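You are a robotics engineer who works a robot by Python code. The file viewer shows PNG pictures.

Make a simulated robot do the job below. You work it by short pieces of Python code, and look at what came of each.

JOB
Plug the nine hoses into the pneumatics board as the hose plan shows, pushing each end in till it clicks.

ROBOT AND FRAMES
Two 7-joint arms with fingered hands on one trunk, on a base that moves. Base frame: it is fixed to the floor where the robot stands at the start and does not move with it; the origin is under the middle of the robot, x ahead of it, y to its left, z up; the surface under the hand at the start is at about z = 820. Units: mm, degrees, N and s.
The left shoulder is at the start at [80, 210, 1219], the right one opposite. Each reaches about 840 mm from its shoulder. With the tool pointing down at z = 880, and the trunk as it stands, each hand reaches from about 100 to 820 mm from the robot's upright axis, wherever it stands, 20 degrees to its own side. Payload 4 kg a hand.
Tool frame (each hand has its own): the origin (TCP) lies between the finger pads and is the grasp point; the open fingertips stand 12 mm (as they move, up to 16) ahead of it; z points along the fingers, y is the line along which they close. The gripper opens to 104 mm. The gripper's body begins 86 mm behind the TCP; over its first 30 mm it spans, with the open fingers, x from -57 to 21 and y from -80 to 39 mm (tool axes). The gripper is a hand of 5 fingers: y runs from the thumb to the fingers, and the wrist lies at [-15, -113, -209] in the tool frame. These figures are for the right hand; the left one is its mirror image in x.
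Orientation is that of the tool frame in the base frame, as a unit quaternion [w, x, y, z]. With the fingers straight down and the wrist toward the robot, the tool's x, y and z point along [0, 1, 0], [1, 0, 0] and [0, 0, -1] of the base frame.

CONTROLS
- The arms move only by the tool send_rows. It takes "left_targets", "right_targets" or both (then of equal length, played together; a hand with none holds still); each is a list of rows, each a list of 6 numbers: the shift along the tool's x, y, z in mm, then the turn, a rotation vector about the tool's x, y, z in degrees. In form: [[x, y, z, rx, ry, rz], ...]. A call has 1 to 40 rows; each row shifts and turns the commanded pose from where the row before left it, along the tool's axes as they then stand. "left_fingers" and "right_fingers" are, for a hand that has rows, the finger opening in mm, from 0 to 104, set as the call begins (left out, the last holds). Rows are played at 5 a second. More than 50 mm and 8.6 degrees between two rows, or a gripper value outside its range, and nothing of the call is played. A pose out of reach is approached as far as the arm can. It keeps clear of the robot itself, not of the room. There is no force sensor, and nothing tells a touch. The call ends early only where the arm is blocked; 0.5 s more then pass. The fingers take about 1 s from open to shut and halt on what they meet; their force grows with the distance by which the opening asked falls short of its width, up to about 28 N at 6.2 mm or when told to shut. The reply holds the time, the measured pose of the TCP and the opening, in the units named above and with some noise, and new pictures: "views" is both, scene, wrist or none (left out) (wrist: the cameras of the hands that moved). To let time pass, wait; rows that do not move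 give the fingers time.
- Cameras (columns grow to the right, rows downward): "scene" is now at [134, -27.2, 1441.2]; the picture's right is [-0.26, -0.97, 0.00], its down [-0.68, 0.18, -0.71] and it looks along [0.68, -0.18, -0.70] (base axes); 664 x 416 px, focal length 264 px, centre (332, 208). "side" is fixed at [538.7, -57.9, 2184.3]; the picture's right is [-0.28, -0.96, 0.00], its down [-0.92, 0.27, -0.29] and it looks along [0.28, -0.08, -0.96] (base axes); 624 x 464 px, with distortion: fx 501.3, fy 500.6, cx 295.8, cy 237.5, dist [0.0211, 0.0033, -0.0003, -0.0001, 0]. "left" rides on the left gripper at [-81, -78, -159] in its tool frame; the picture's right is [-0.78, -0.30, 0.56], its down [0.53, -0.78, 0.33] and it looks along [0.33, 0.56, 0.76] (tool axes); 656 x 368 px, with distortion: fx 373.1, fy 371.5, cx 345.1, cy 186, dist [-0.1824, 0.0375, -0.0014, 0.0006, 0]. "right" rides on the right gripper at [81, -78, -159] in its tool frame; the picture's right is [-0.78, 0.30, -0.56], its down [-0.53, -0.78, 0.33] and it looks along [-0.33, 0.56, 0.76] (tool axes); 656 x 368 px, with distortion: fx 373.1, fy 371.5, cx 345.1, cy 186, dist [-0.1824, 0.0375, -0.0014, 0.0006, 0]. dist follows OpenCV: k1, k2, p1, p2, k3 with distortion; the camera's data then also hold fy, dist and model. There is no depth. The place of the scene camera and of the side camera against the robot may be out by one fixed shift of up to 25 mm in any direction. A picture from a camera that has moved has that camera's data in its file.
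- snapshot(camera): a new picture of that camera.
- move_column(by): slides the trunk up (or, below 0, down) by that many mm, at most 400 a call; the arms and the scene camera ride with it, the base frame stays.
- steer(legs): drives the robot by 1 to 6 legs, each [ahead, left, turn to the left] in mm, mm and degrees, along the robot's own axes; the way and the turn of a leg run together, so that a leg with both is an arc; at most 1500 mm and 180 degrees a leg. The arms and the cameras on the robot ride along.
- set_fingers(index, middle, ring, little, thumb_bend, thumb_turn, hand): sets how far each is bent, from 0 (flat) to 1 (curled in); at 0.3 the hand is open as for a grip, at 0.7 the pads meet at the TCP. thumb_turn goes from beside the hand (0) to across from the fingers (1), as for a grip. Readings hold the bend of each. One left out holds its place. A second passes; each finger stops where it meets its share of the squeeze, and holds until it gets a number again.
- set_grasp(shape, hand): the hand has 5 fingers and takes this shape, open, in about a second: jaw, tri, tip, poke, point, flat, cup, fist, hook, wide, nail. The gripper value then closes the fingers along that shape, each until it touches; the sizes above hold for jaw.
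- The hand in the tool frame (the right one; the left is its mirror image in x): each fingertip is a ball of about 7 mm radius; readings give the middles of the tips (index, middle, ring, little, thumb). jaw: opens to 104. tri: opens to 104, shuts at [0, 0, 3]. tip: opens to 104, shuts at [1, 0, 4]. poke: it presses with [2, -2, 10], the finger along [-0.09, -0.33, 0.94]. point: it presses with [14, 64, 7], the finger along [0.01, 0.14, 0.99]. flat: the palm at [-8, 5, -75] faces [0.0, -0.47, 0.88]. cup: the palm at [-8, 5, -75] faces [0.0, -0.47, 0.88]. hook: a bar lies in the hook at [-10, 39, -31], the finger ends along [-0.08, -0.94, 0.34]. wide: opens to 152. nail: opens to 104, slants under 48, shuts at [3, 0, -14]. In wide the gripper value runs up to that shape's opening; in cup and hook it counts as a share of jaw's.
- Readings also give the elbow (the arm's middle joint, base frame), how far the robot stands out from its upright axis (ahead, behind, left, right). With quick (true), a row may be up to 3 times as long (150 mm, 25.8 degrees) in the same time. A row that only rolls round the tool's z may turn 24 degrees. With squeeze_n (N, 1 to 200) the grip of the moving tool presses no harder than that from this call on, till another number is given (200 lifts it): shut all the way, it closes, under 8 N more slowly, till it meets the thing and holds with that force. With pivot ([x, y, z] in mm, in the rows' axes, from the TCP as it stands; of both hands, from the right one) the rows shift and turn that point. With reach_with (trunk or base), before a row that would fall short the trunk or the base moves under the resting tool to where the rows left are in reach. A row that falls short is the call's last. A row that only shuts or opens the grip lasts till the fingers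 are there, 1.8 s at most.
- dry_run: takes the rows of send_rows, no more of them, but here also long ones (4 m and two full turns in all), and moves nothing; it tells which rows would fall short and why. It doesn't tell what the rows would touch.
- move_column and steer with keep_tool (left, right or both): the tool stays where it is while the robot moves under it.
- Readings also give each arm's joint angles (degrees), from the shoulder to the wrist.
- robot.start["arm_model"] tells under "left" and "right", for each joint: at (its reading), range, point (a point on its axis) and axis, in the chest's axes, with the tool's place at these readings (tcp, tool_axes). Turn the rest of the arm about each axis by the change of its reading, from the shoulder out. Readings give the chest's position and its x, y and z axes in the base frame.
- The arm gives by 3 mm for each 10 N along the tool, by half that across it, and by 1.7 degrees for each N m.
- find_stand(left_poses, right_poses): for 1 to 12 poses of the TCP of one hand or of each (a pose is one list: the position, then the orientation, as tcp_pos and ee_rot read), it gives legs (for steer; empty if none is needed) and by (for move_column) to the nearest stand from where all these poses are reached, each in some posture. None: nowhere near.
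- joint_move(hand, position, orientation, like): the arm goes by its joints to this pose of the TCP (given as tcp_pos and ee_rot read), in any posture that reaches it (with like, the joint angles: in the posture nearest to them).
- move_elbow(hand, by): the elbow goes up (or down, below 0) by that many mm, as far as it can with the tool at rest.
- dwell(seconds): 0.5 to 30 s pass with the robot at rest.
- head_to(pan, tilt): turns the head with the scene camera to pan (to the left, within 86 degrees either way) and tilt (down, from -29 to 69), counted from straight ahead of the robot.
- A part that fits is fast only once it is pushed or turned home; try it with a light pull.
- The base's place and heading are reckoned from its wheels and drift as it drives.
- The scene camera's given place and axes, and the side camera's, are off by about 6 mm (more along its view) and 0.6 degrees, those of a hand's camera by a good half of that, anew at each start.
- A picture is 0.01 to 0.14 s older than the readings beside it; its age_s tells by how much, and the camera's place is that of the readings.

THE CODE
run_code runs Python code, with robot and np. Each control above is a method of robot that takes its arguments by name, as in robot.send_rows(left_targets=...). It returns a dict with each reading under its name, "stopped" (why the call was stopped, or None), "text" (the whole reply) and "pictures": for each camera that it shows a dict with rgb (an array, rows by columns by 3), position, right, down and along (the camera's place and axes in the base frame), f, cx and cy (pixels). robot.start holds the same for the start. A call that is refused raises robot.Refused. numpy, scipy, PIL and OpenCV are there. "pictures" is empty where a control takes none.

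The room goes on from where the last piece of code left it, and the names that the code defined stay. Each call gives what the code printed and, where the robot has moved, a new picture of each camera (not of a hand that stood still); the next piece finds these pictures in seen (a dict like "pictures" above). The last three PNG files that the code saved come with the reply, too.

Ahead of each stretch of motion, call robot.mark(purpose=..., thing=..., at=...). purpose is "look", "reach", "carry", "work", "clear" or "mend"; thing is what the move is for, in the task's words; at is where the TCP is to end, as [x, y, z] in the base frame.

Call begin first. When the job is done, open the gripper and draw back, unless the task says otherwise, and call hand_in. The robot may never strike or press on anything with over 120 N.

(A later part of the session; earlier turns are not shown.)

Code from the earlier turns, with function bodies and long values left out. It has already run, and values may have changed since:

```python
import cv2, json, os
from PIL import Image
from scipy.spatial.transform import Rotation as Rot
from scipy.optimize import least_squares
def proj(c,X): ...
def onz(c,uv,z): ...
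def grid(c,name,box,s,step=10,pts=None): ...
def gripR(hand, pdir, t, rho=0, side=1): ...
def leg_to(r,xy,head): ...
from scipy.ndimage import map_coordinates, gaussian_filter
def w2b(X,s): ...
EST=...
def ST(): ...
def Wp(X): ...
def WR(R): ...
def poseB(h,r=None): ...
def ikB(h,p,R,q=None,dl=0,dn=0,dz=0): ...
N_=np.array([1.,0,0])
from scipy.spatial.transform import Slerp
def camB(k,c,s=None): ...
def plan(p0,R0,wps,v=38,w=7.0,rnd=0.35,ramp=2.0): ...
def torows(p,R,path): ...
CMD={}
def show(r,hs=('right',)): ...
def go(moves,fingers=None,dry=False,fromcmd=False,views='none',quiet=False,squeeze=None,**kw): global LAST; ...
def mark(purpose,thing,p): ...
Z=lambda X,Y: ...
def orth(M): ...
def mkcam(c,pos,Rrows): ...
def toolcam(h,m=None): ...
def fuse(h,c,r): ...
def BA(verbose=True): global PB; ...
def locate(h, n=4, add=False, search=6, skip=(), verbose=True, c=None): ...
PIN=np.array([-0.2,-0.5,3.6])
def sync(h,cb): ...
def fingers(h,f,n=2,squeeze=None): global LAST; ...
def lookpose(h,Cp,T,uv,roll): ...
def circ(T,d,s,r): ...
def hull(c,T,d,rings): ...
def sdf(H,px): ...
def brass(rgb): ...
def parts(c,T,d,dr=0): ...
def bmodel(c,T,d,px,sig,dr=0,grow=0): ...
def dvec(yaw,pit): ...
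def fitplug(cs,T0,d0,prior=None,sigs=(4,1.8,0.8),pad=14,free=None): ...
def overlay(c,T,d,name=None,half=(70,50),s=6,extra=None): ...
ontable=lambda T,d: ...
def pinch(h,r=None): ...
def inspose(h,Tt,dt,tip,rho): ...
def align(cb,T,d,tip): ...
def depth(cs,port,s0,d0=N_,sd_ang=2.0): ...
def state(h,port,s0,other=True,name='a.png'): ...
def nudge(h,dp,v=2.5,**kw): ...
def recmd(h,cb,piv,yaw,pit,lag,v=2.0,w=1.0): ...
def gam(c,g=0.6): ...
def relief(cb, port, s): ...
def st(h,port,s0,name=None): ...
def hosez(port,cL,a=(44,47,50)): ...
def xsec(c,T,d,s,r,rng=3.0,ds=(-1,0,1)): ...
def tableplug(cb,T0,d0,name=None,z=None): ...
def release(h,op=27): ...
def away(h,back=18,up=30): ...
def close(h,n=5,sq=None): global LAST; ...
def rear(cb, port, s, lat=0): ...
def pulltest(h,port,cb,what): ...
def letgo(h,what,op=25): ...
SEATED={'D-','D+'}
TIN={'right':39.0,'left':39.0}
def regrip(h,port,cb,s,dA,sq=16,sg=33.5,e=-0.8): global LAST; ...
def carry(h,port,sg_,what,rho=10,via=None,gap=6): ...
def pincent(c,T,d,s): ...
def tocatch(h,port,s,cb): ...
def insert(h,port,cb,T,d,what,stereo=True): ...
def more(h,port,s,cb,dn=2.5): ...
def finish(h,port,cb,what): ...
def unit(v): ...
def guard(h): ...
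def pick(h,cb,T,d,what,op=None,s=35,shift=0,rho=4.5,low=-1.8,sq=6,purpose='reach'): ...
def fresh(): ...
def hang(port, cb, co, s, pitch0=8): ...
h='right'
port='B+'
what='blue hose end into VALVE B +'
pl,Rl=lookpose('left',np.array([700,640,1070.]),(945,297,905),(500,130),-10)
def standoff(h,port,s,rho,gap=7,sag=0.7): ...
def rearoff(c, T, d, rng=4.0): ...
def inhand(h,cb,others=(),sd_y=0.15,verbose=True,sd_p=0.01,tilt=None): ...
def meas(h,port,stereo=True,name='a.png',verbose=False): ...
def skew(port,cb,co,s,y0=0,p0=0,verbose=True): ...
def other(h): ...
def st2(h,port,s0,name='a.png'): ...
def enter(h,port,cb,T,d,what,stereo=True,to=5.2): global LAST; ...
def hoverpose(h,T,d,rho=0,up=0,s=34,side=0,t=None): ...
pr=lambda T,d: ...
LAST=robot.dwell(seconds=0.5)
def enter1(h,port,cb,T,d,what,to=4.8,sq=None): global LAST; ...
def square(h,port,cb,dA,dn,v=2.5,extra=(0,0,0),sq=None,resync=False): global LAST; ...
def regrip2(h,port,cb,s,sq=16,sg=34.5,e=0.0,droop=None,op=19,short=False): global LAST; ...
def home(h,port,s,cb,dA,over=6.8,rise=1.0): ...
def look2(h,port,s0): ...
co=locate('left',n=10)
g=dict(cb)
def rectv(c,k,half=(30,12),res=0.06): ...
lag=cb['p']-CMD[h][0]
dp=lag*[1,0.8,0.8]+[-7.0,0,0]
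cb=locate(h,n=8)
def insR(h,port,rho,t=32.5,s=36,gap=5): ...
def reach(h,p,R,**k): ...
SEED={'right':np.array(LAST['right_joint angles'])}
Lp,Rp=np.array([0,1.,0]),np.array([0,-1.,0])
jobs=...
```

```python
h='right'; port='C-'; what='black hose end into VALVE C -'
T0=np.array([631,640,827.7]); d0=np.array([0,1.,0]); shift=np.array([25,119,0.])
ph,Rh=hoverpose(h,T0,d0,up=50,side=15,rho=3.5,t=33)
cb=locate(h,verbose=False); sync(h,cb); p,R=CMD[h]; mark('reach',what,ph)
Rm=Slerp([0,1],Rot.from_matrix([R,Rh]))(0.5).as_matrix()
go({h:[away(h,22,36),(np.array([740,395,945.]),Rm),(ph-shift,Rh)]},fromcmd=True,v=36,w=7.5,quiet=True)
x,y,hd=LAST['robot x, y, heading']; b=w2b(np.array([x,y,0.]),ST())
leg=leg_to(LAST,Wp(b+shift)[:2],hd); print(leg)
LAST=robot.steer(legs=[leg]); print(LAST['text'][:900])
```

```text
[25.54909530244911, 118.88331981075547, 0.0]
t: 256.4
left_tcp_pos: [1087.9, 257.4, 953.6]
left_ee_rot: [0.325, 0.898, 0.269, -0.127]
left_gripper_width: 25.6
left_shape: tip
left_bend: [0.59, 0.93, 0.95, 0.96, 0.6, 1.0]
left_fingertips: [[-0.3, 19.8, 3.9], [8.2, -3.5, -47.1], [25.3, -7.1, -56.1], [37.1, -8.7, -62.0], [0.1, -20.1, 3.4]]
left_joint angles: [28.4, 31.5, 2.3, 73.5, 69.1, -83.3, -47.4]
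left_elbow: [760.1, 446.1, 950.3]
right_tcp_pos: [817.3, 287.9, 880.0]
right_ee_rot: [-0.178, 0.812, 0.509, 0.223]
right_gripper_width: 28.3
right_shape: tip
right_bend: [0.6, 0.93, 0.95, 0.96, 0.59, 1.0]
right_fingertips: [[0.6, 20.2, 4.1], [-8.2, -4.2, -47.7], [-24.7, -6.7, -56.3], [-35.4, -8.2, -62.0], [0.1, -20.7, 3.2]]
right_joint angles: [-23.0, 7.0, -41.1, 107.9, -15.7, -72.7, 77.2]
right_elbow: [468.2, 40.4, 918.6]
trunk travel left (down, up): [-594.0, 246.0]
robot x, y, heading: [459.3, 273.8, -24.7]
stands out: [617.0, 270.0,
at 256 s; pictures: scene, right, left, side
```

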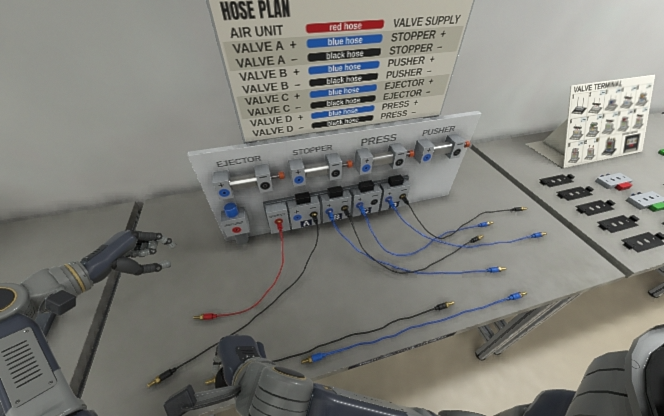

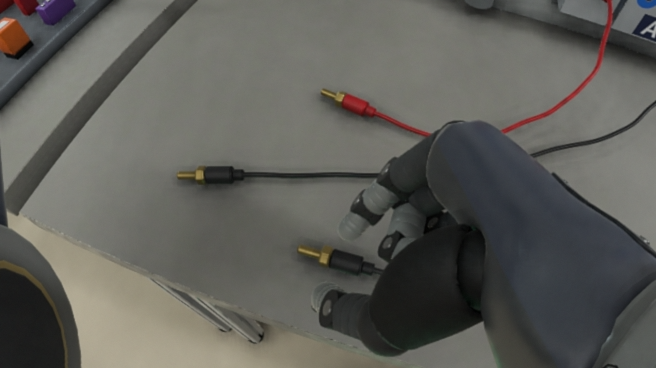

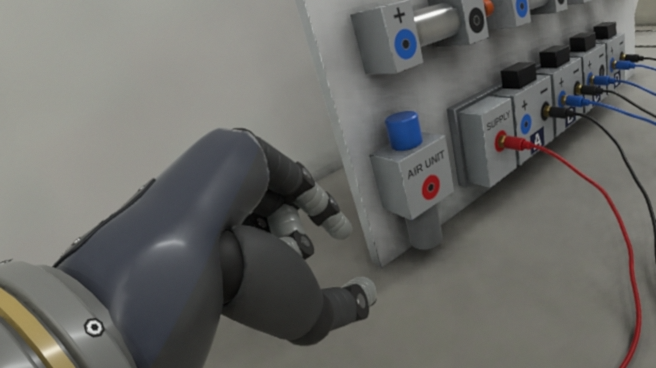

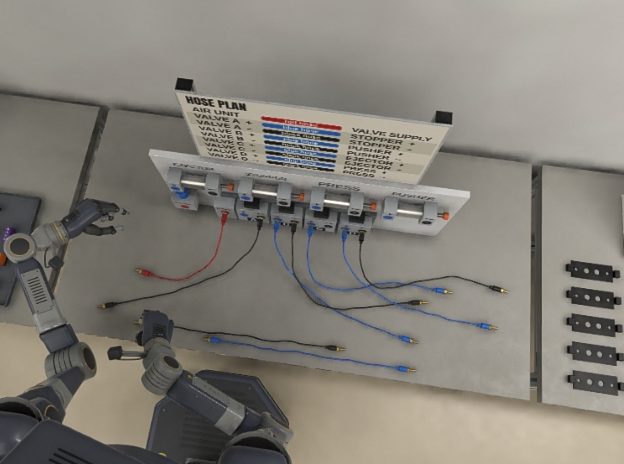

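```python
EST['st'][2]=EST['st'][1].copy(); STAND=2
co=locate('left',n=8,add=True,search=12)
cs=locate('scene',n=6,add=True,search=14)
BA()
co=locate('left',n=8)
cb=locate(h,n=6); T,d,info=tableplug(cb,T0,d0); print(T,d,info)
for k in ('left','right'): CMD[k]=poseB(k)
TH7,dH7,i_=tableplug(cb,onz(cb,(177,175),827.7),unit(onz(cb,(177,175),827.7)-onz(cb,(243,174),827.7))); print('H7',TH7,dH7,i_)
TR,dR_,i_=tableplug(cb,onz(cb,(321,91),827.7),unit(onz(cb,(321,91),827.7)-onz(cb,(374,112),827.7))); print('red',TR,dR_,i_)
overlay(cb,T,d,'a.png'); print(cb['p'],w2b(np.r_[LAST['robot x, y, heading'][:2],0],ST()))
```

```text
left ports ['E+', 'E-', 'S+', 'A+', 'A-', 'B-', 'C-', 'SUP', 'AIR'] corr [-0.92  0.75 -0.2   0.06  0.07 -0.05] rms 0.45
scene ports ['E+', 'E-', 'S+', 'S-', 'P+', 'P-', 'U+', 'U-', 'A+', 'A-', 'B+', 'B-', 'C+', 'C-', 'D+', 'D-', 'SUP', 'AIR'] corr [-0.87  0.59 -0.37  0.   -0.01 -0.03] rms 0.37
rms [0.56, 0.25, 0.41, 0.41, 0.36, 0.51, 0.33, 0.3, 0.27, 0.64, 0.51, 0.27, 0.44, 0.16, 0.18, 0.29, 0.52, 0.36, 0.29]
g [1034.62  904.68   -0.02    0.01  904.6   175.99   94.02 -159.89   91.99 -107.95    4.12   46.01  827.69]
sd [0.56 0.55 0.08 0.15 0.57 0.07 0.06 0.13 0.04 0.13 0.15 0.03 0.76]
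scene [-15.77  -0.36   3.56   0.25   0.84   1.02] [1.22 1.34 0.89 0.1  0.1  0.08]
side [-13.84  -8.23  -1.15  -0.1    0.2   -0.03] [3.12 3.2  1.41 0.16 0.16 0.15]
right [-1.59 -0.69  3.62  0.17  0.18  0.09] [0.3  0.33 0.61 0.06 0.05 0.06]
left [ 1.56 -2.59 -6.99 -0.15 -0.01  0.08] [0.47 0.45 0.73 0.07 0.08 0.07]
{0: array([ 990.08, -126.79,  -24.76]), 1: array([ 993.71, -130.68,  -25.06]), 2: array([ 993.46, -131.7 ,  -25.01])} [0.82 1.03 0.12 0.38 0.38 0.07 0.98 0.84 0.11]
left ports ['E+', 'E-', 'S+', 'A+', 'A-', 'B-', 'C-', 'D+', 'SUP', 'AIR'] corr [ 0.1   0.18  0.15  0.04  0.03 -0.06] rms 0.36
right no ports
[631.21 640.3  827.69] [-0.03  1.   -0.  ] {'rms': 0.055, 'nuis': array([-0.25,  0.36])}
H7 [656.97 749.05 827.69] [-0.32  0.95  0.  ] {'rms': 0.063, 'nuis': array([-0.26,  0.21])}
red [775.06 673.5  827.69] [0.21 0.98 0.  ] {'rms': 0.053, 'nuis': array([-0.38,  0.21])}
[614.33 605.47 880.62] [296.49 441.64   0.  ]
at 256 s; pictures: a.png
```

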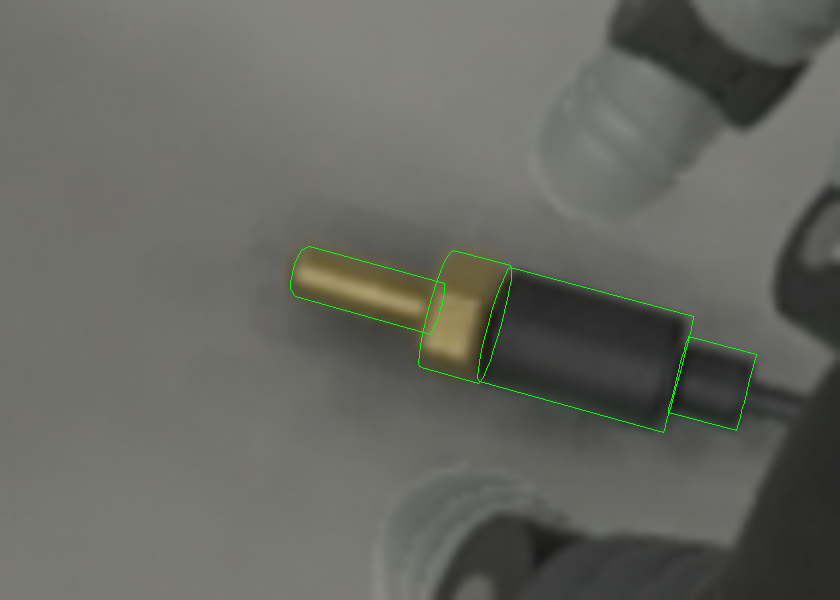

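```python
def pick(h,cb,T,d,what,op=21,s=35.5,shift=0,rho=3.5,low=-0.8,sq=4,t=33,purpose='reach',nclose=6):
    global LAST
    Pg,Rg=hoverpose(h,T,d,up=low,s=s,side=shift,rho=rho,t=t)
    sync(h,cb); mark(purpose,what,Pg)
    go({h:[(Pg+[0,0,18],Rg),(Pg,Rg)]},fromcmd=True,v=16,quiet=True,fingers={h:op} if op else None)
    cb0=locate(h,verbose=False,n=2); T0,d0,info=tableplug(cb0,T,d); off=cb0['p']+cb0['R']@pinch(h)[0]-(T0-s*d0); print('pinch-axis',off,info)
    f=np.array(LAST[h+'_fingertips']); print('  tips z',(cb0['p']+f[[0,4]]@cb0['R'].T)[:,2],'lag',cb0['p']-Pg)
    overlay(cb0,T0,d0,'b.png')
    if off[2]>4.2 or np.linalg.norm(off[:2])>5: raise RuntimeError('not down on the plug')
    close(h,nclose,sq)
    if pinch(h)[2]>27.2: LAST=robot.dwell(seconds=0.5); print('  waited, gap',pinch(h)[2])
    cb=locate(h,verbose=False,n=3); TIN[h]=t-0.5; T1,d1,Tt,dt=inhand(h,cb,tilt=t); overlay(cb,T1,d1,'a.png')
    if not 22<pinch(h)[2]<27.2: raise RuntimeError('odd grip')
    return cb
def go(moves,fingers=None,dry=False,fromcmd=False,views='none',quiet=False,squeeze=None,delay=None,**kw):
    global LAST
    rows={}
    for h,wps in moves.items():
        p,R=CMD[h] if (fromcmd and h in CMD) else poseB(h)
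        rows[h]=[[0.]*6]*(delay or {}).get(h,0)+torows(p,R,plan(p,R,wps,**kw))
    n=max(len(v) for v in rows.values())
    for h in rows: rows[h]=rows[h]+[[0.]*6]*(n-len(rows[h]))
    a={h+'_targets':v for h,v in rows.items()}
    if dry: return robot.dry_run(**a)['text']
    for h,f in (fingers or {}).items(): a[h+'_fingers']=f
    if squeeze: a['squeeze_n']=squeeze
    assert n<=40,n
    LAST=robot.send_rows(views=views,**a)
    for h,wps in moves.items(): CMD[h]=(np.array(wps[-1][0],float),wps[-1][1])
    if not quiet or LAST['stopped']: show(LAST,list(moves))
    if LAST['stopped']: print(LAST['text']); raise RuntimeError('stopped')
    return LAST
def slerp(Ra,Rb,f): return Slerp([0,1],Rot.from_matrix([Ra,Rb]))(f).as_matrix()
cb=pick(h,cb,T,d,what)
ps,Rs=standoff(h,port,0,9,gap=5.0,sag=1.0); p,R=CMD[h]
mv={h:[(p+[2,0,24],R),(np.array([705,480,915.]),slerp(R,Rs,0.3)),(np.array([790,270,945.]),slerp(R,Rs,0.78)),(ps+[-42,6,14],Rs),(ps+[-12,0,1],Rs),(ps,Rs)],'left':[(pl,Rl)]}
print(go(mv,fromcmd=True,dry=True,delay={'left':7},v=38,w=7.5,ramp=3))
```

```text
pinch-axis [ 0.16 -1.75  2.96] {'rms': 0.056, 'nuis': array([-0.19,  0.36])}
  tips z [829.29 832.03] lag [ 1.71 -0.91  3.19]
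closed w 10.6 [1.4, 13.1, 4.5] [0.6, -12.3, 3.5] gap 25.4 t 259.9
  inhand tip [29.11  0.27 26.52] tilt 33.0 yaw -0.8 s 35.8 e 3.56 y 0.53 w 25.4 [-0.0, 0.0] {'rms': 0.06, 'nuis': array([-0.13,  0.38])}
every row is in reach
left fingertips at the last pose, as now bent (base frame): [[1026.0, 142.0, 961.0], [1022.0, 194.0, 984.0], [1035.0, 208.0, 982.0], [1044.0, 218.0, 981.0], [1003.0, 168.0, 941.0]]
right fingertips at the last pose, as now bent (base frame): [[892.0, -254.0, 906.0], [861.0, -228.0, 952.0], [846.0, -218.0, 951.0], [835.0, -212.0, 951.0], [901.0, -231.0, 911.0]]
at 260 s; pictures: scene, right, side, b.png, a.png
```

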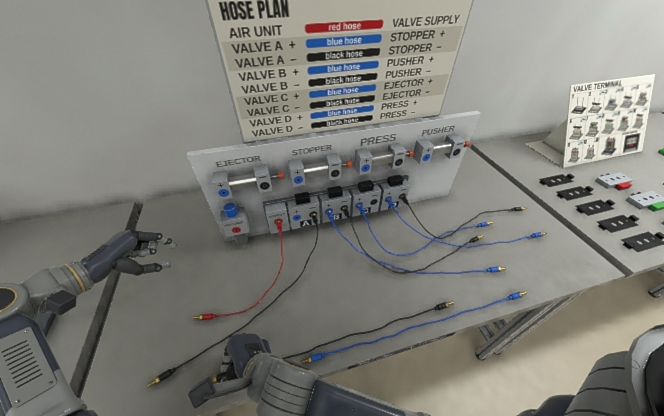

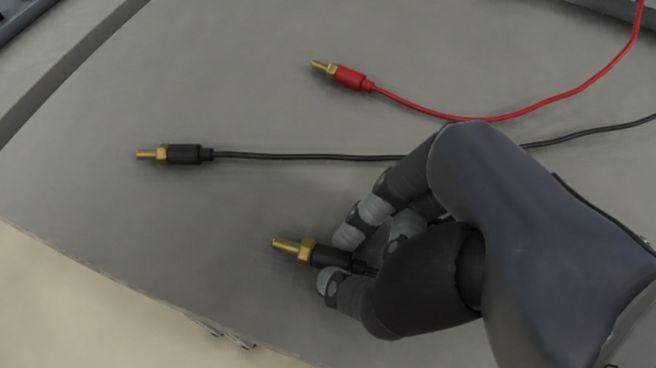

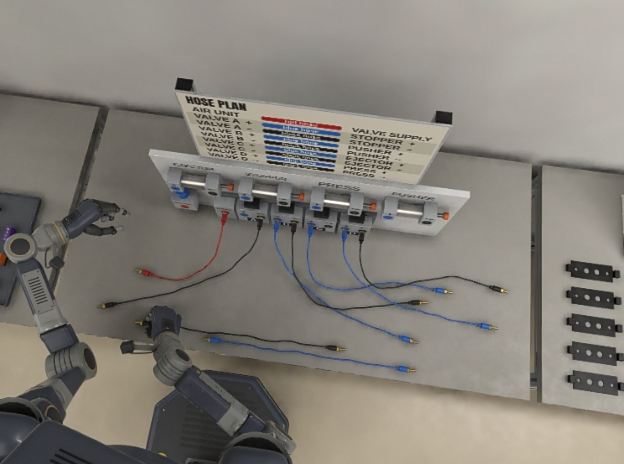

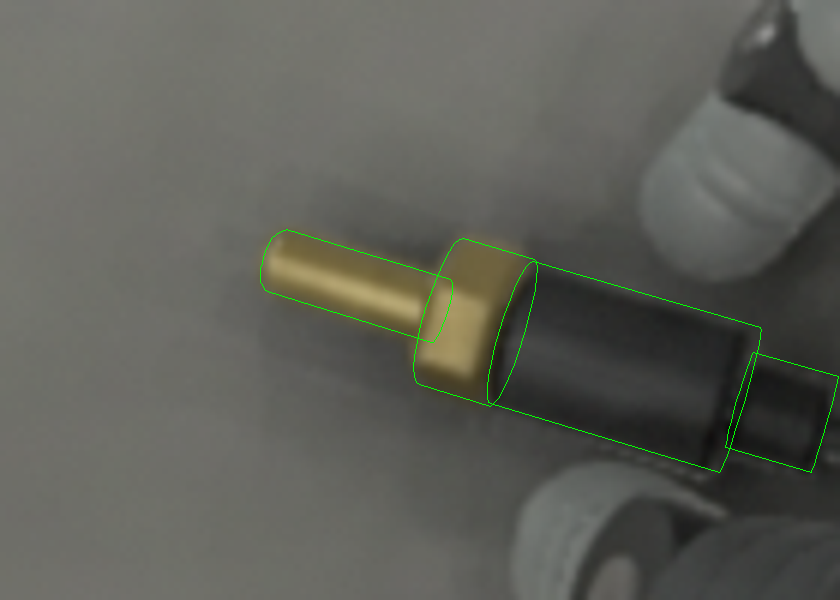

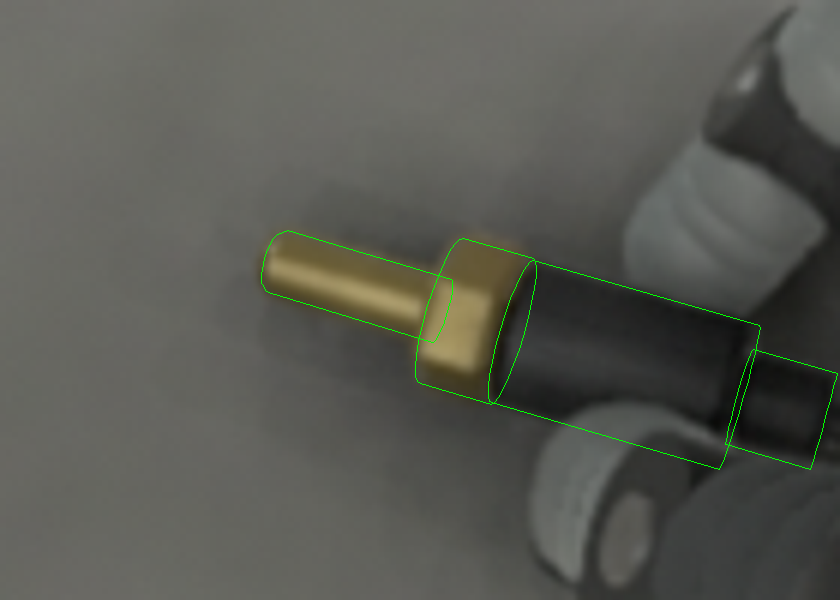

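```python
mark('carry',what,ps)
go(mv,fromcmd=True,delay={'left':7},v=38,w=7.5,ramp=3,quiet=True)
print(pinch(h)[2],LAST['t']); cb,T,d=meas(h,port,stereo=True,verbose=True)
```

```text
25.43226297441893 264.9
right ports ['P+', 'C+', 'C-', 'D+', 'D-'] corr [-0.17 -1.87  0.85 -0.03 -0.06 -0.  ] rms 0.55
mono   [-3.19 -3.11  0.92] [-1.3 -0.2] ['P+', 'C+', 'C-', 'D+', 'D-']
left ports ['E+', 'E-', 'S+', 'S-', 'A+', 'A-', 'B+', 'B-', 'C-', 'SUP', 'AIR'] corr [ 0.96 -1.08  0.5  -0.04 -0.04  0.  ] rms 0.52
  rearoff 1.1 5.8
  inhand tip [31.03  0.46 24.61] tilt 28.8 yaw -0.6 s 36.2 e 3.6 y 0.61 w 25.4 [-0.2, 0.2, 0.2, -0.1, -0.2, 0.1] {'rms': 0.079, 'nuis': array([-0.22,  0.19])}
stereo [-3.   -2.83  2.03] [-0.5  3.2]
at 265 s; pictures: scene, right, left, side, a.png
```

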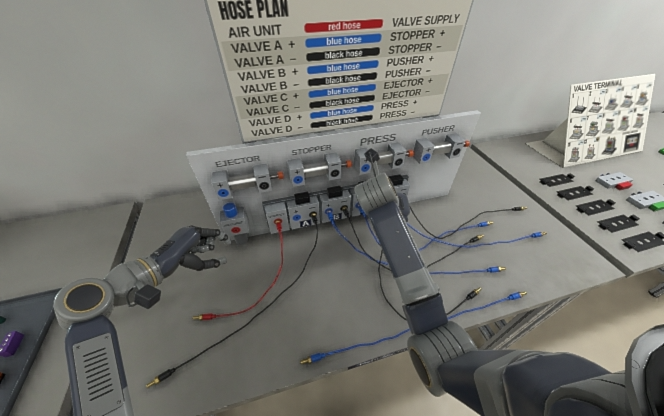

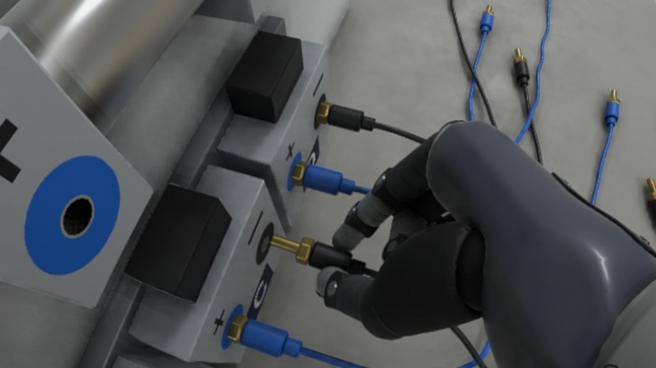

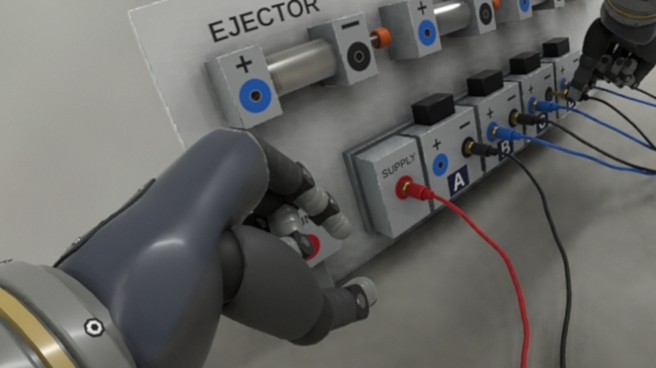

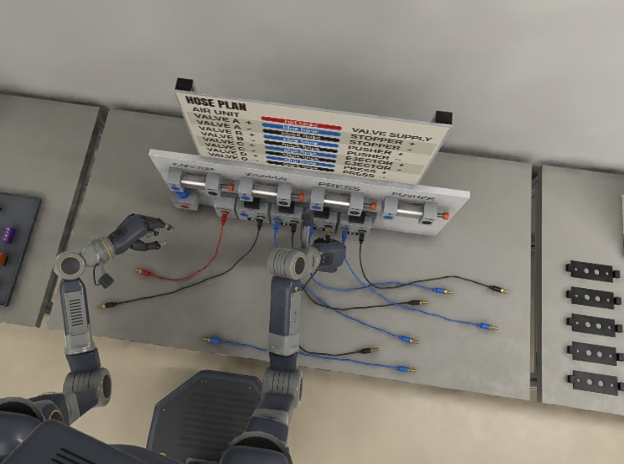

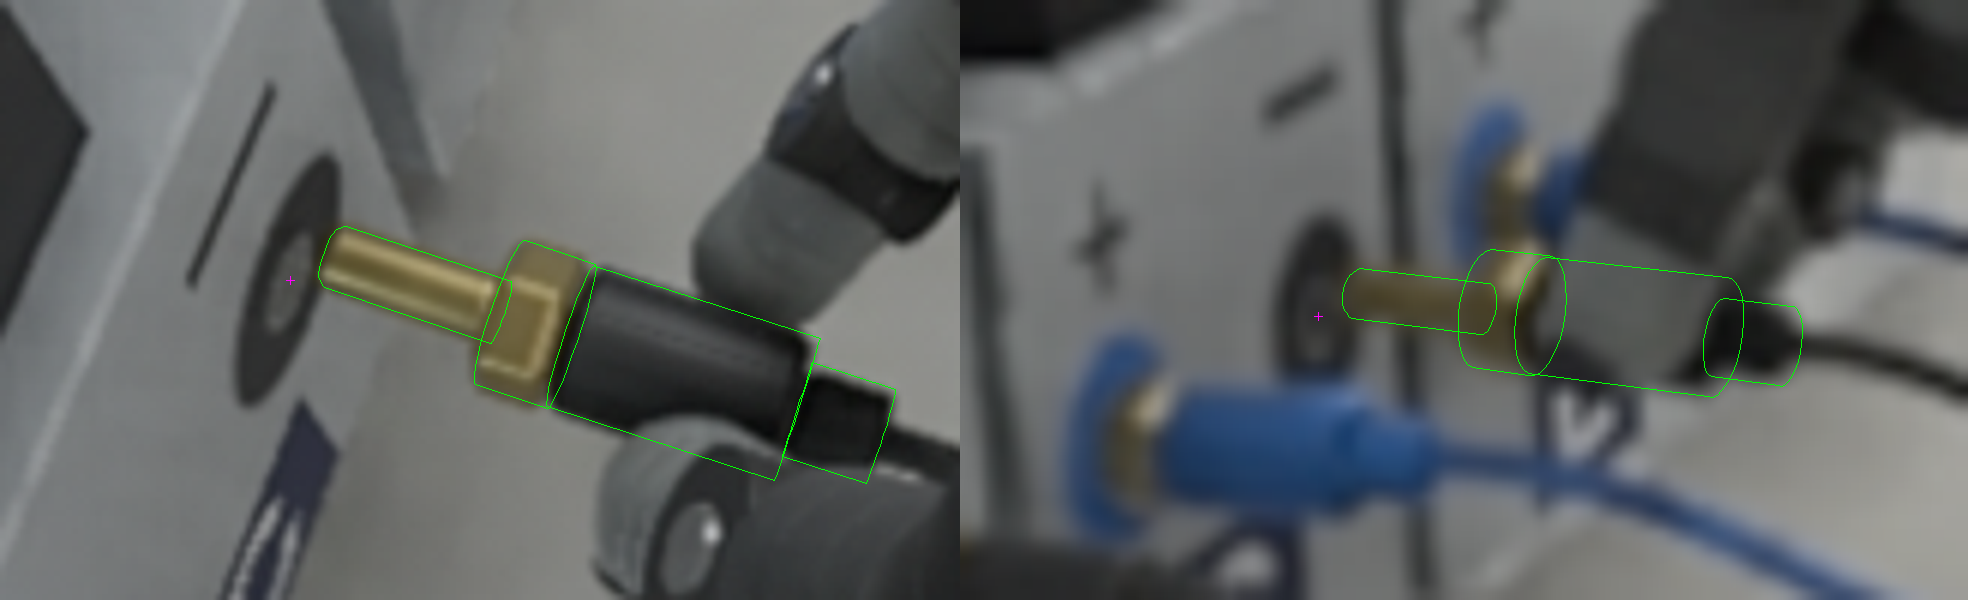

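```python
locate(h,n=6,add=True,verbose=False); locate('left',n=6,add=True,verbose=False); BA(False); print(EST['st'][2])
cb,T,d=meas(h,port,stereo=True)
def enter(h,port,cb,T,d,what,to=5.0):
    mark('work','push '+what,cb['p']+(PB[port]+16*N_-T))
    for it in range(2):
        e=T-PB[port]
        if np.linalg.norm(e[1:])<1.35 and np.degrees(np.linalg.norm(d[1:]))<2.8 and -9<e[0]<-1: break
        p2,R2=align(cb,T,d,PB[port]-3.2*N_); sync(h,cb)
        go({h:[(p2,R2)]},fromcmd=True,v=4,w=2.5,quiet=True)
        cb,T,d=meas(h,port,True,name='b.png')
    if np.linalg.norm((T-PB[port])[1:])>1.6: raise RuntimeError('still off')
    return enter1(h,port,cb,T,d,what,to=to)
s,cb,dA=enter(h,port,cb,T,d,what)
```

```text
[ 993.53 -130.58  -25.04]
mono   [-3.19 -3.08  0.97] [-1.3 -0.3] ['P+', 'C+', 'C-', 'D+', 'D-']
  rearoff 1.4 5.5
  inhand tip [31.15  0.49 24.61] tilt 28.6 yaw -0.6 s 36.3 e 3.66 y 0.68 w 25.4 [-0.2, 0.2, 0.2, -0.0, -0.2, 0.1] {'rms': 0.079, 'nuis': array([-0.24,  0.2 ])}
stereo [-2.95 -2.83  2.01] [-0.4  3.4]
mono   [-3.98 -0.35 -1.26] [-1.4 -3.6] ['P+', 'C+', 'C-', 'D+', 'D-']
  rearoff 1.65 5.6
  inhand tip [31.16  0.48 24.4 ] tilt 28.4 yaw -0.7 s 36.2 e 3.59 y 0.69 w 25.4 [-0.2, 0.2, 0.1, -0.0, -0.0, -0.0] {'rms': 0.074, 'nuis': array([-0.18,  0.08])}
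stereo [-3.72 -0.02  0.11] [-0.4  0.4]
depth 3.55 relief l (0.4, 8.2) lag [-0.73  0.15 -0.18] rot [-0.16  0.42  0.03] pinch [-31.98   0.11   3.48] idx [1.4, 13.1, 4.5] th [0.6, -12.3, 3.5] t 267.1
skew yaw,pitch [-0.4 -0.4] res [-1.4  1.3  0.  -0.1 -0.1] q [7.5, 3.6, 6.1]
  grip s 35.6 e 3.3 gap 25.4
at 267 s; pictures: scene, right, side, b.png, a.png
```

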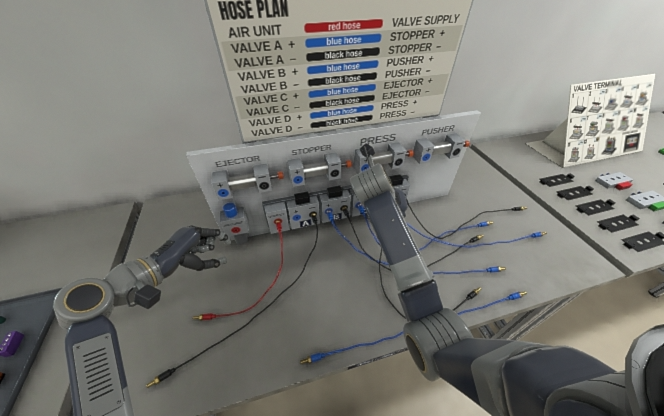

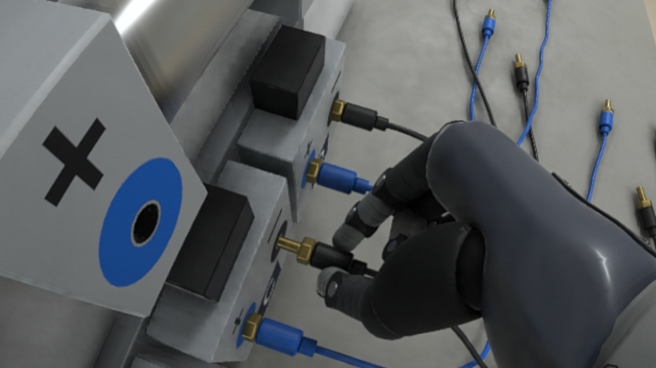

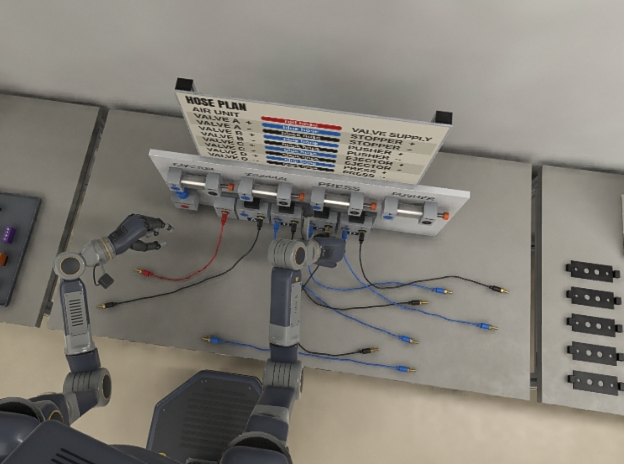

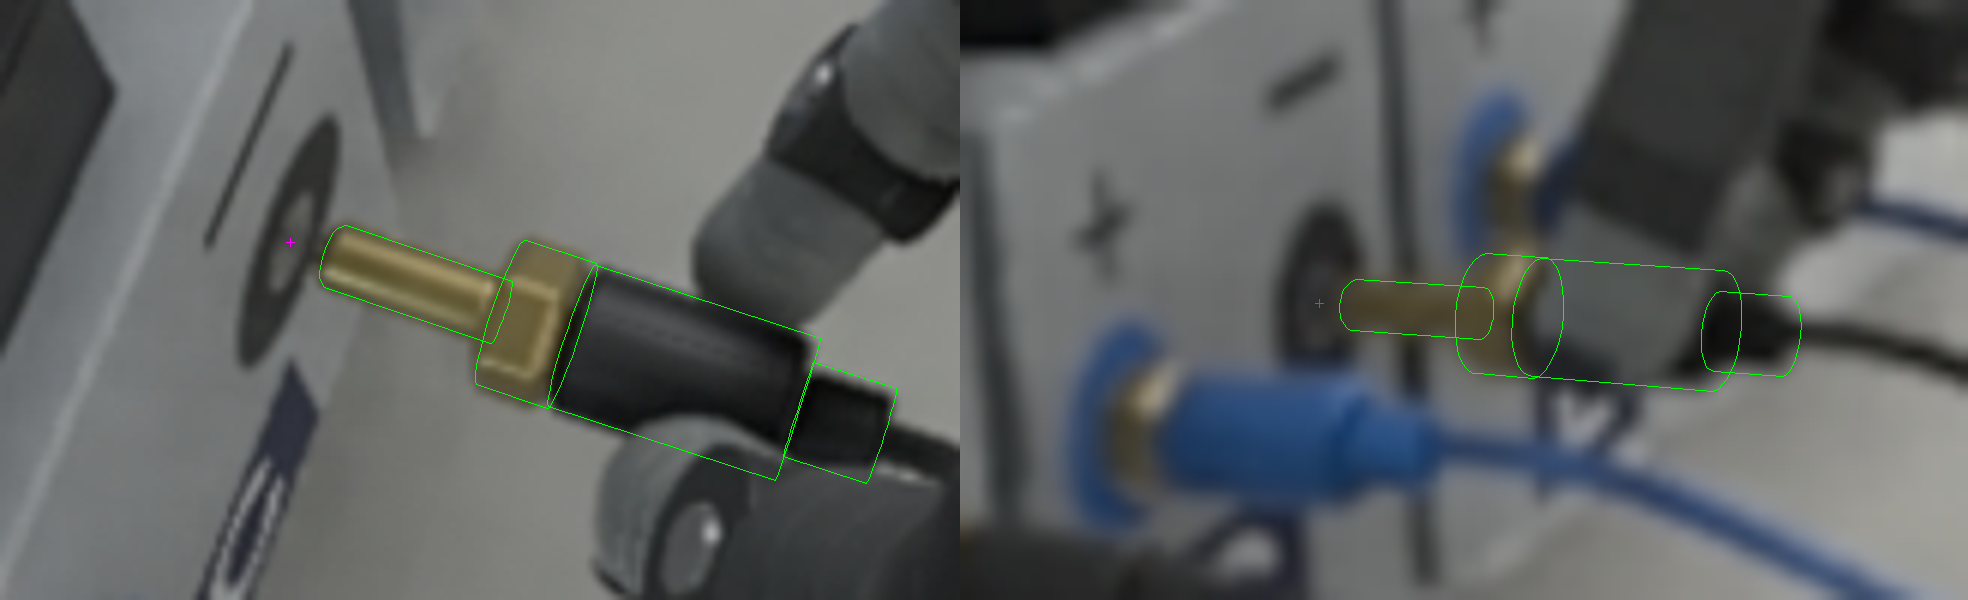

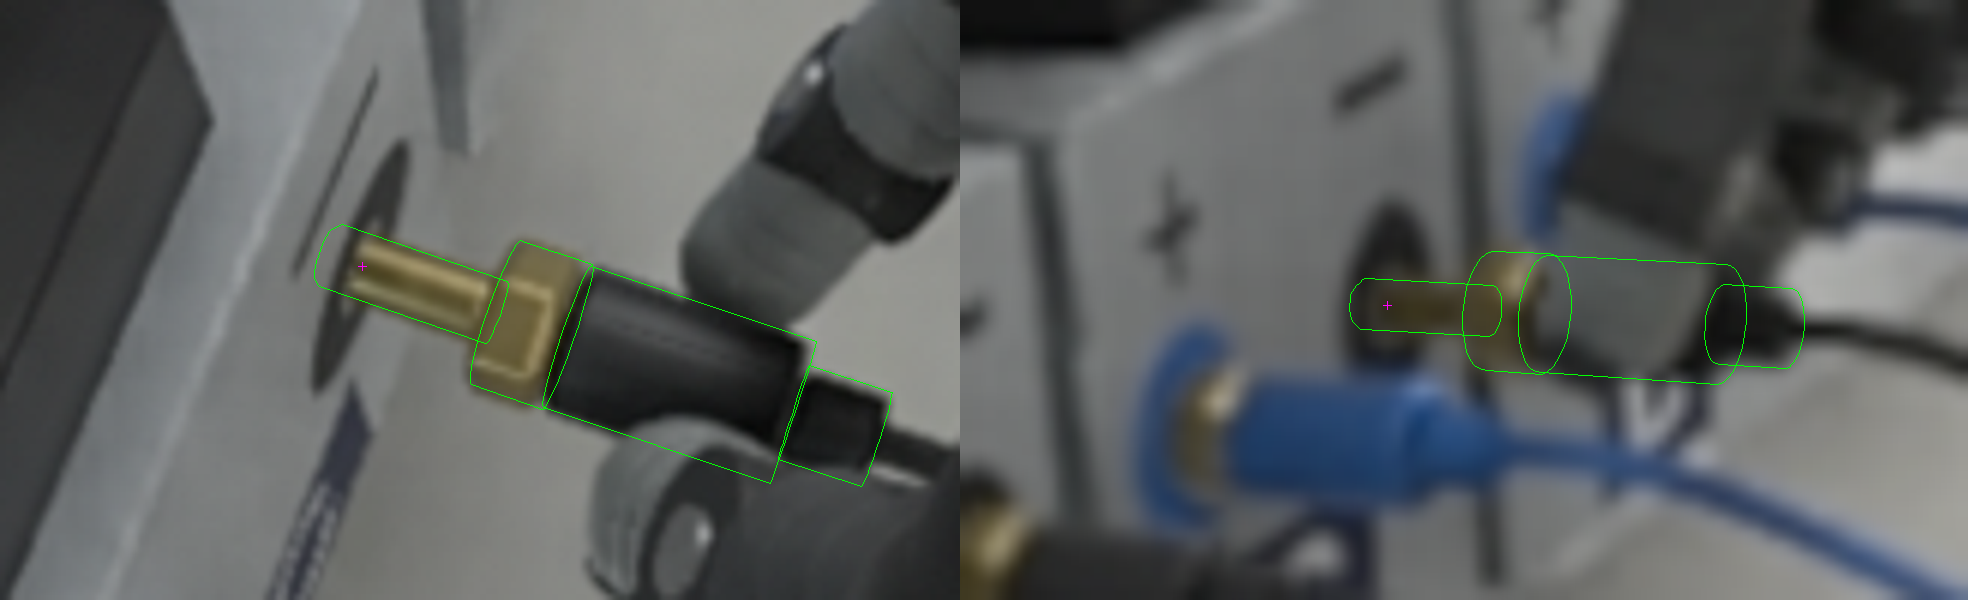

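```python
square(h,port,cb,dA,10.0-s,sq=5); s,cb,dA=st2(h,port,9.0)
```

```text
depth 4.99 relief l (-1.15, 6.9) lag [-1.55 -0.84 -0.15] rot [0.19 0.37 0.08] pinch [-27.24  -0.84   3.11] idx [0.5, 12.2, 4.0] th [-0.3, -11.8, 3.5] t 268.4
skew yaw,pitch [1.1 2. ] res [ 3.6 -3.4 -0.   0.2  0.3] q [1.9, 2.5, 7.6]
  grip s 32.1 e 4.0 gap 24.0
at 268 s; pictures: scene, right, side, a.png
```

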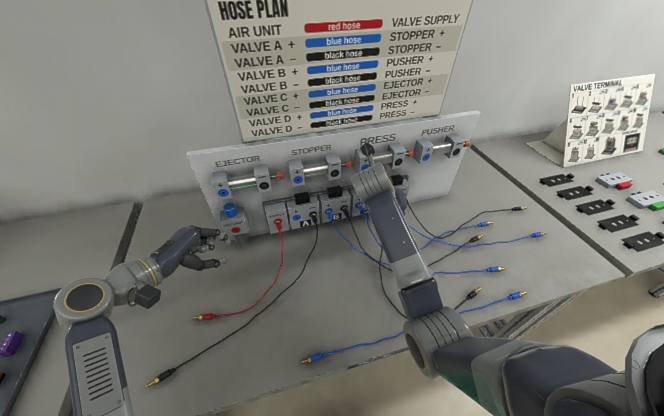

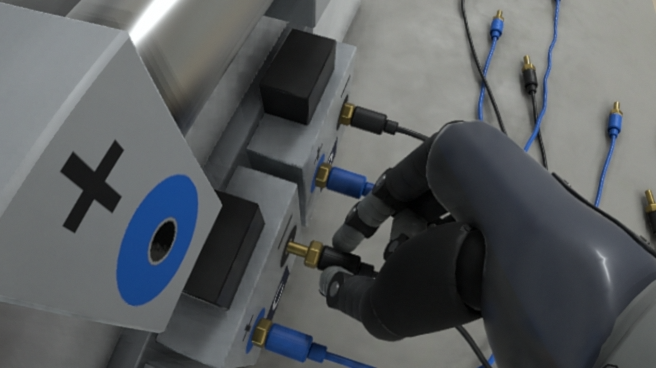

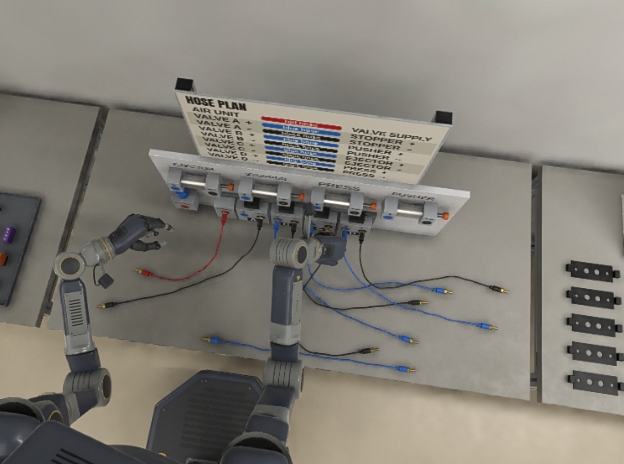

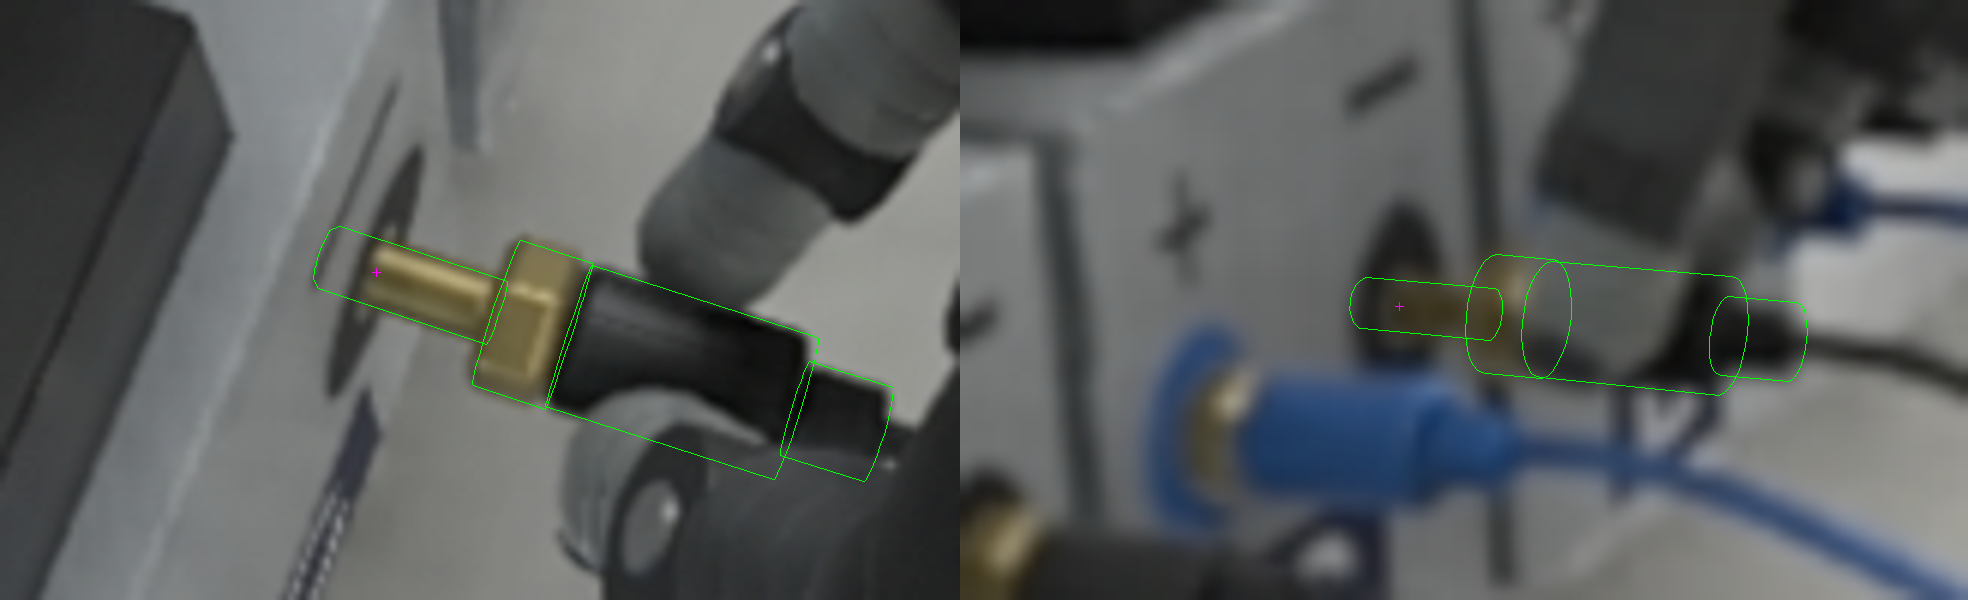

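```python
def edgescore(c,port,s,items,rng=9.0):
    # score of each sideways offset (at 47 mm from the tip) of a plug pivoting in the mouth
    os_=np.arange(-rng,rng+.001,0.05); tot=0; f=c['rgb'].astype(np.float32); T=PB[port]+s*N_
    for a,r,wt,dz in items:
        X=T-a*N_+[0,0,dz]; e=np.cross(N_,X-c['position']); e/=np.linalg.norm(e); ls=np.arange(-r-rng*1.5-2,r+rng*1.5+2.001,0.1); uv=proj(c,X+ls[:,None]*e)
        pr=np.stack([map_coordinates(f[...,j],[uv[:,1],uv[:,0]],order=1,mode='nearest') for j in range(3)],1)
        g=np.gradient(gaussian_filter(np.abs(pr[:,2]-pr[:,0])*1.5-pr[:,1]*0.7,2.5)); o=os_*(a-s*0.6)/(47-s*0.6)
        tot=tot+wt*np.sqrt(np.clip(np.interp(o-r,ls,g),0.02,None)*np.clip(-np.interp(o+r,ls,g),0.02,None))
    e=np.cross(N_,T-47*N_-c['position']); e/=np.linalg.norm(e); i=tot.argmax()
    return os_[i],e,float(tot[i])
def skewS(port,cb,co,s,p0=1.0):
    near=[(a,6.5,1,0) for a in (26,29,32,35,38,41)]+[(a,4.3,1,0) for a in (46,48.5)]
    far=[(26,6.5,0.5,0),(29,6.5,0.7,0),(32,6.5,0.7,0),(55,2.0,1,-0.05),(57.5,2.0,1,-0.15),(60,2.0,1,-0.3),(63,2.0,0.6,-0.5)]
    m=[edgescore(cb,port,s,near,6),edgescore(co,port,s,far,7)]; L=47-s*0.6
    r=least_squares(lambda x:np.r_[[((-L*dvec(*x))@e-o)/sd*(q>1.2) for (o,e,q),sd in zip(m,(0.15,0.3))],(x-[0,p0])/6],[0,p0])
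    print('skewS',r.x.round(1),[(round(o,2),round(q,1)) for o,e,q in m]); return dvec(*r.x)
def axis_pt(port,s,dA,a): return PB[port]+0.4*s*N_-(a-0.6*s)*dA
def shot(port,cb,co,s,dA,name):
    T=axis_pt(port,s,dA,0)
    Image.fromarray(np.hstack([overlay(cb,T,dA,half=(80,50),extra=[PB[port]]),overlay(co,T-0*dA,dA,half=(45,25),s=12,extra=[PB[port]])])).save(name)
def behind(h,port,cb,s,what,sg=49.5,op=19,droop=None):
    global LAST
    droop=min(0.25/max(s,3),0.09) if droop is None else droop
    tgt=PB[port]+[s-sg,0,-droop*(sg-s)]; m_open=np.array([-0.2*(1 if h=='right' else -1),-0.5,3.4])
    p2=tgt-cb['R']@m_open; lag=cb['p']-CMD[h][0]; p,R=CMD[h]; p1=p+[min(lag[0],0)*0.8,0,0]
    mark('work','take '+what+' behind its shoulder',p2)
    path=[(p1,R),(p1+(p2-p1)*0.12,R),(p1+(p2-p1)*0.65,R),(p2,R)]
    LAST=robot.send_rows(views='none',**{h+'_targets':torows(p,R,path),h+'_fingers':op}); CMD[h]=(p2,R)
    cb=locate(h,n=4,verbose=False); s,_,_=depth([cb],port,s,sd_ang=0.3); co=locate(other(h),n=8,verbose=False)
    dA=skewS(port,cb,co,s,np.degrees(droop)); shot(port,cb,co,s,dA,'b.png')
    M=cb['p']+cb['R']@pinch(h)[0]; off=axis_pt(port,s,dA,sg)-M; print('depth',round(s,1),'pinch',M-PB[port],'off',off,'lag',cb['p']-p2)
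    return s,cb,dA,off
s,cb,dA,off=behind(h,port,cb,s,what)
```

```text
skewS [-0.9  4.3] [(np.float64(1.5), 35.4), (np.float64(3.4), 5.4)]
depth 4.7 pinch [-43.82  -1.11  -2.9 ] off [-0.84  1.87 -0.63] lag [-0.08 -0.68 -0.16]
at 270 s; pictures: scene, right, side
```

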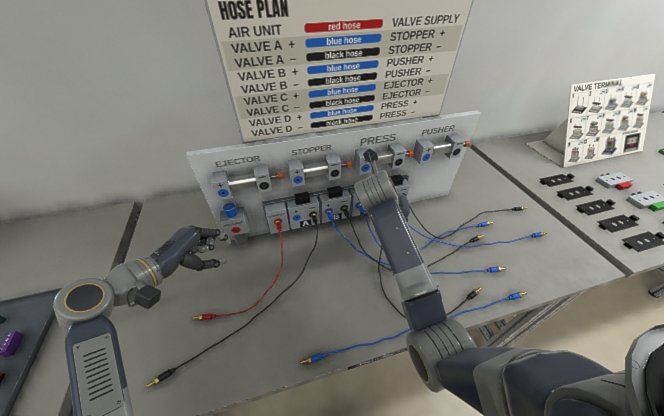

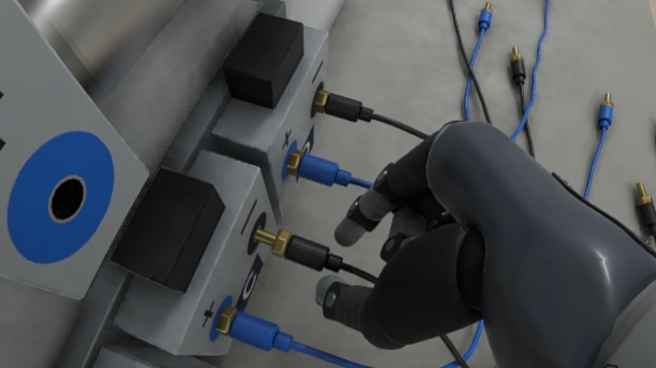

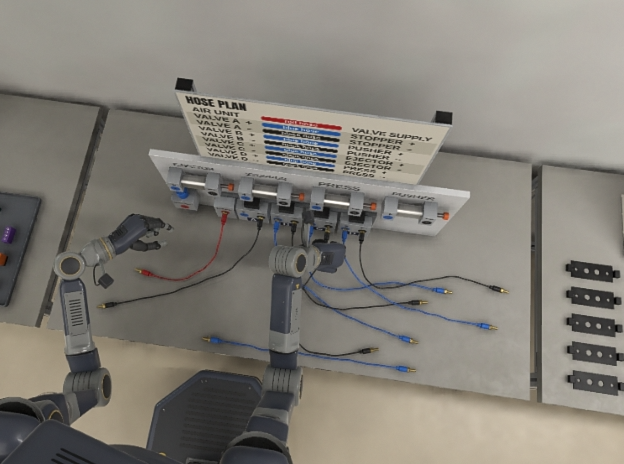

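```python
def shot(port,cb,co,s,dA,name):
    T=axis_pt(port,s,dA,0)
    Image.fromarray(np.hstack([overlay(cb,T,dA,half=(80,50),extra=[PB[port]]),overlay(co,T,dA,half=(42,25),s=12,extra=[PB[port]])])).save(name)
def stS(h,port,s0,p0=0,name='a.png'):
    s,cb=st(h,port,s0); co=locate(other(h),n=8,verbose=False); dA=skewS(port,cb,co,s,p0); shot(port,cb,co,s,dA,name)
    M=cb['p']+cb['R']@pinch(h)[0]; g=s-(M-PB[port])[0]; print('  grip s %.1f'%g,'off axis',(M-axis_pt(port,s,dA,g))[1:],'gap %.1f'%pinch(h)[2])
    return s,cb,dA
def shut(h,port,s,dA,off,sq=12,bias=-0.3):
    global LAST
    off=off+[0,0,bias]; p,R=CMD[h]; q=p+(off+np.sign(off)*0.2)*(np.abs(off)>[1.2,0.45,0.45])
    LAST=robot.send_rows(views='none',squeeze_n=sq,**{h+'_targets':torows(p,R,[(q,R)]*4),h+'_fingers':0}); CMD[h]=(q,R)
    return stS(h,port,s,np.degrees(dA[2]))
shot(port,cb,locate('left',n=8,verbose=False),s,dA,'b.png')
s,cb,dA=shut(h,port,s,dA,off)
```

```text
depth 4.64 relief l (0.7, 7.0) lag [-0.5  -0.83  0.13] rot [0.21 0.28 0.1 ] pinch [-44.34   2.17  -2.72] idx [1.5, 8.1, 3.8] th [-0.4, -11.1, 3.0] t 271.0
skewS [-2.2  3. ] [(np.float64(2.2), 26.7), (np.float64(2.75), 6.6)]
  grip s 49.0 off axis [ 0.43 -0.28] gap 19.3
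at 271 s; pictures: scene, right, side, b.png, a.png
```

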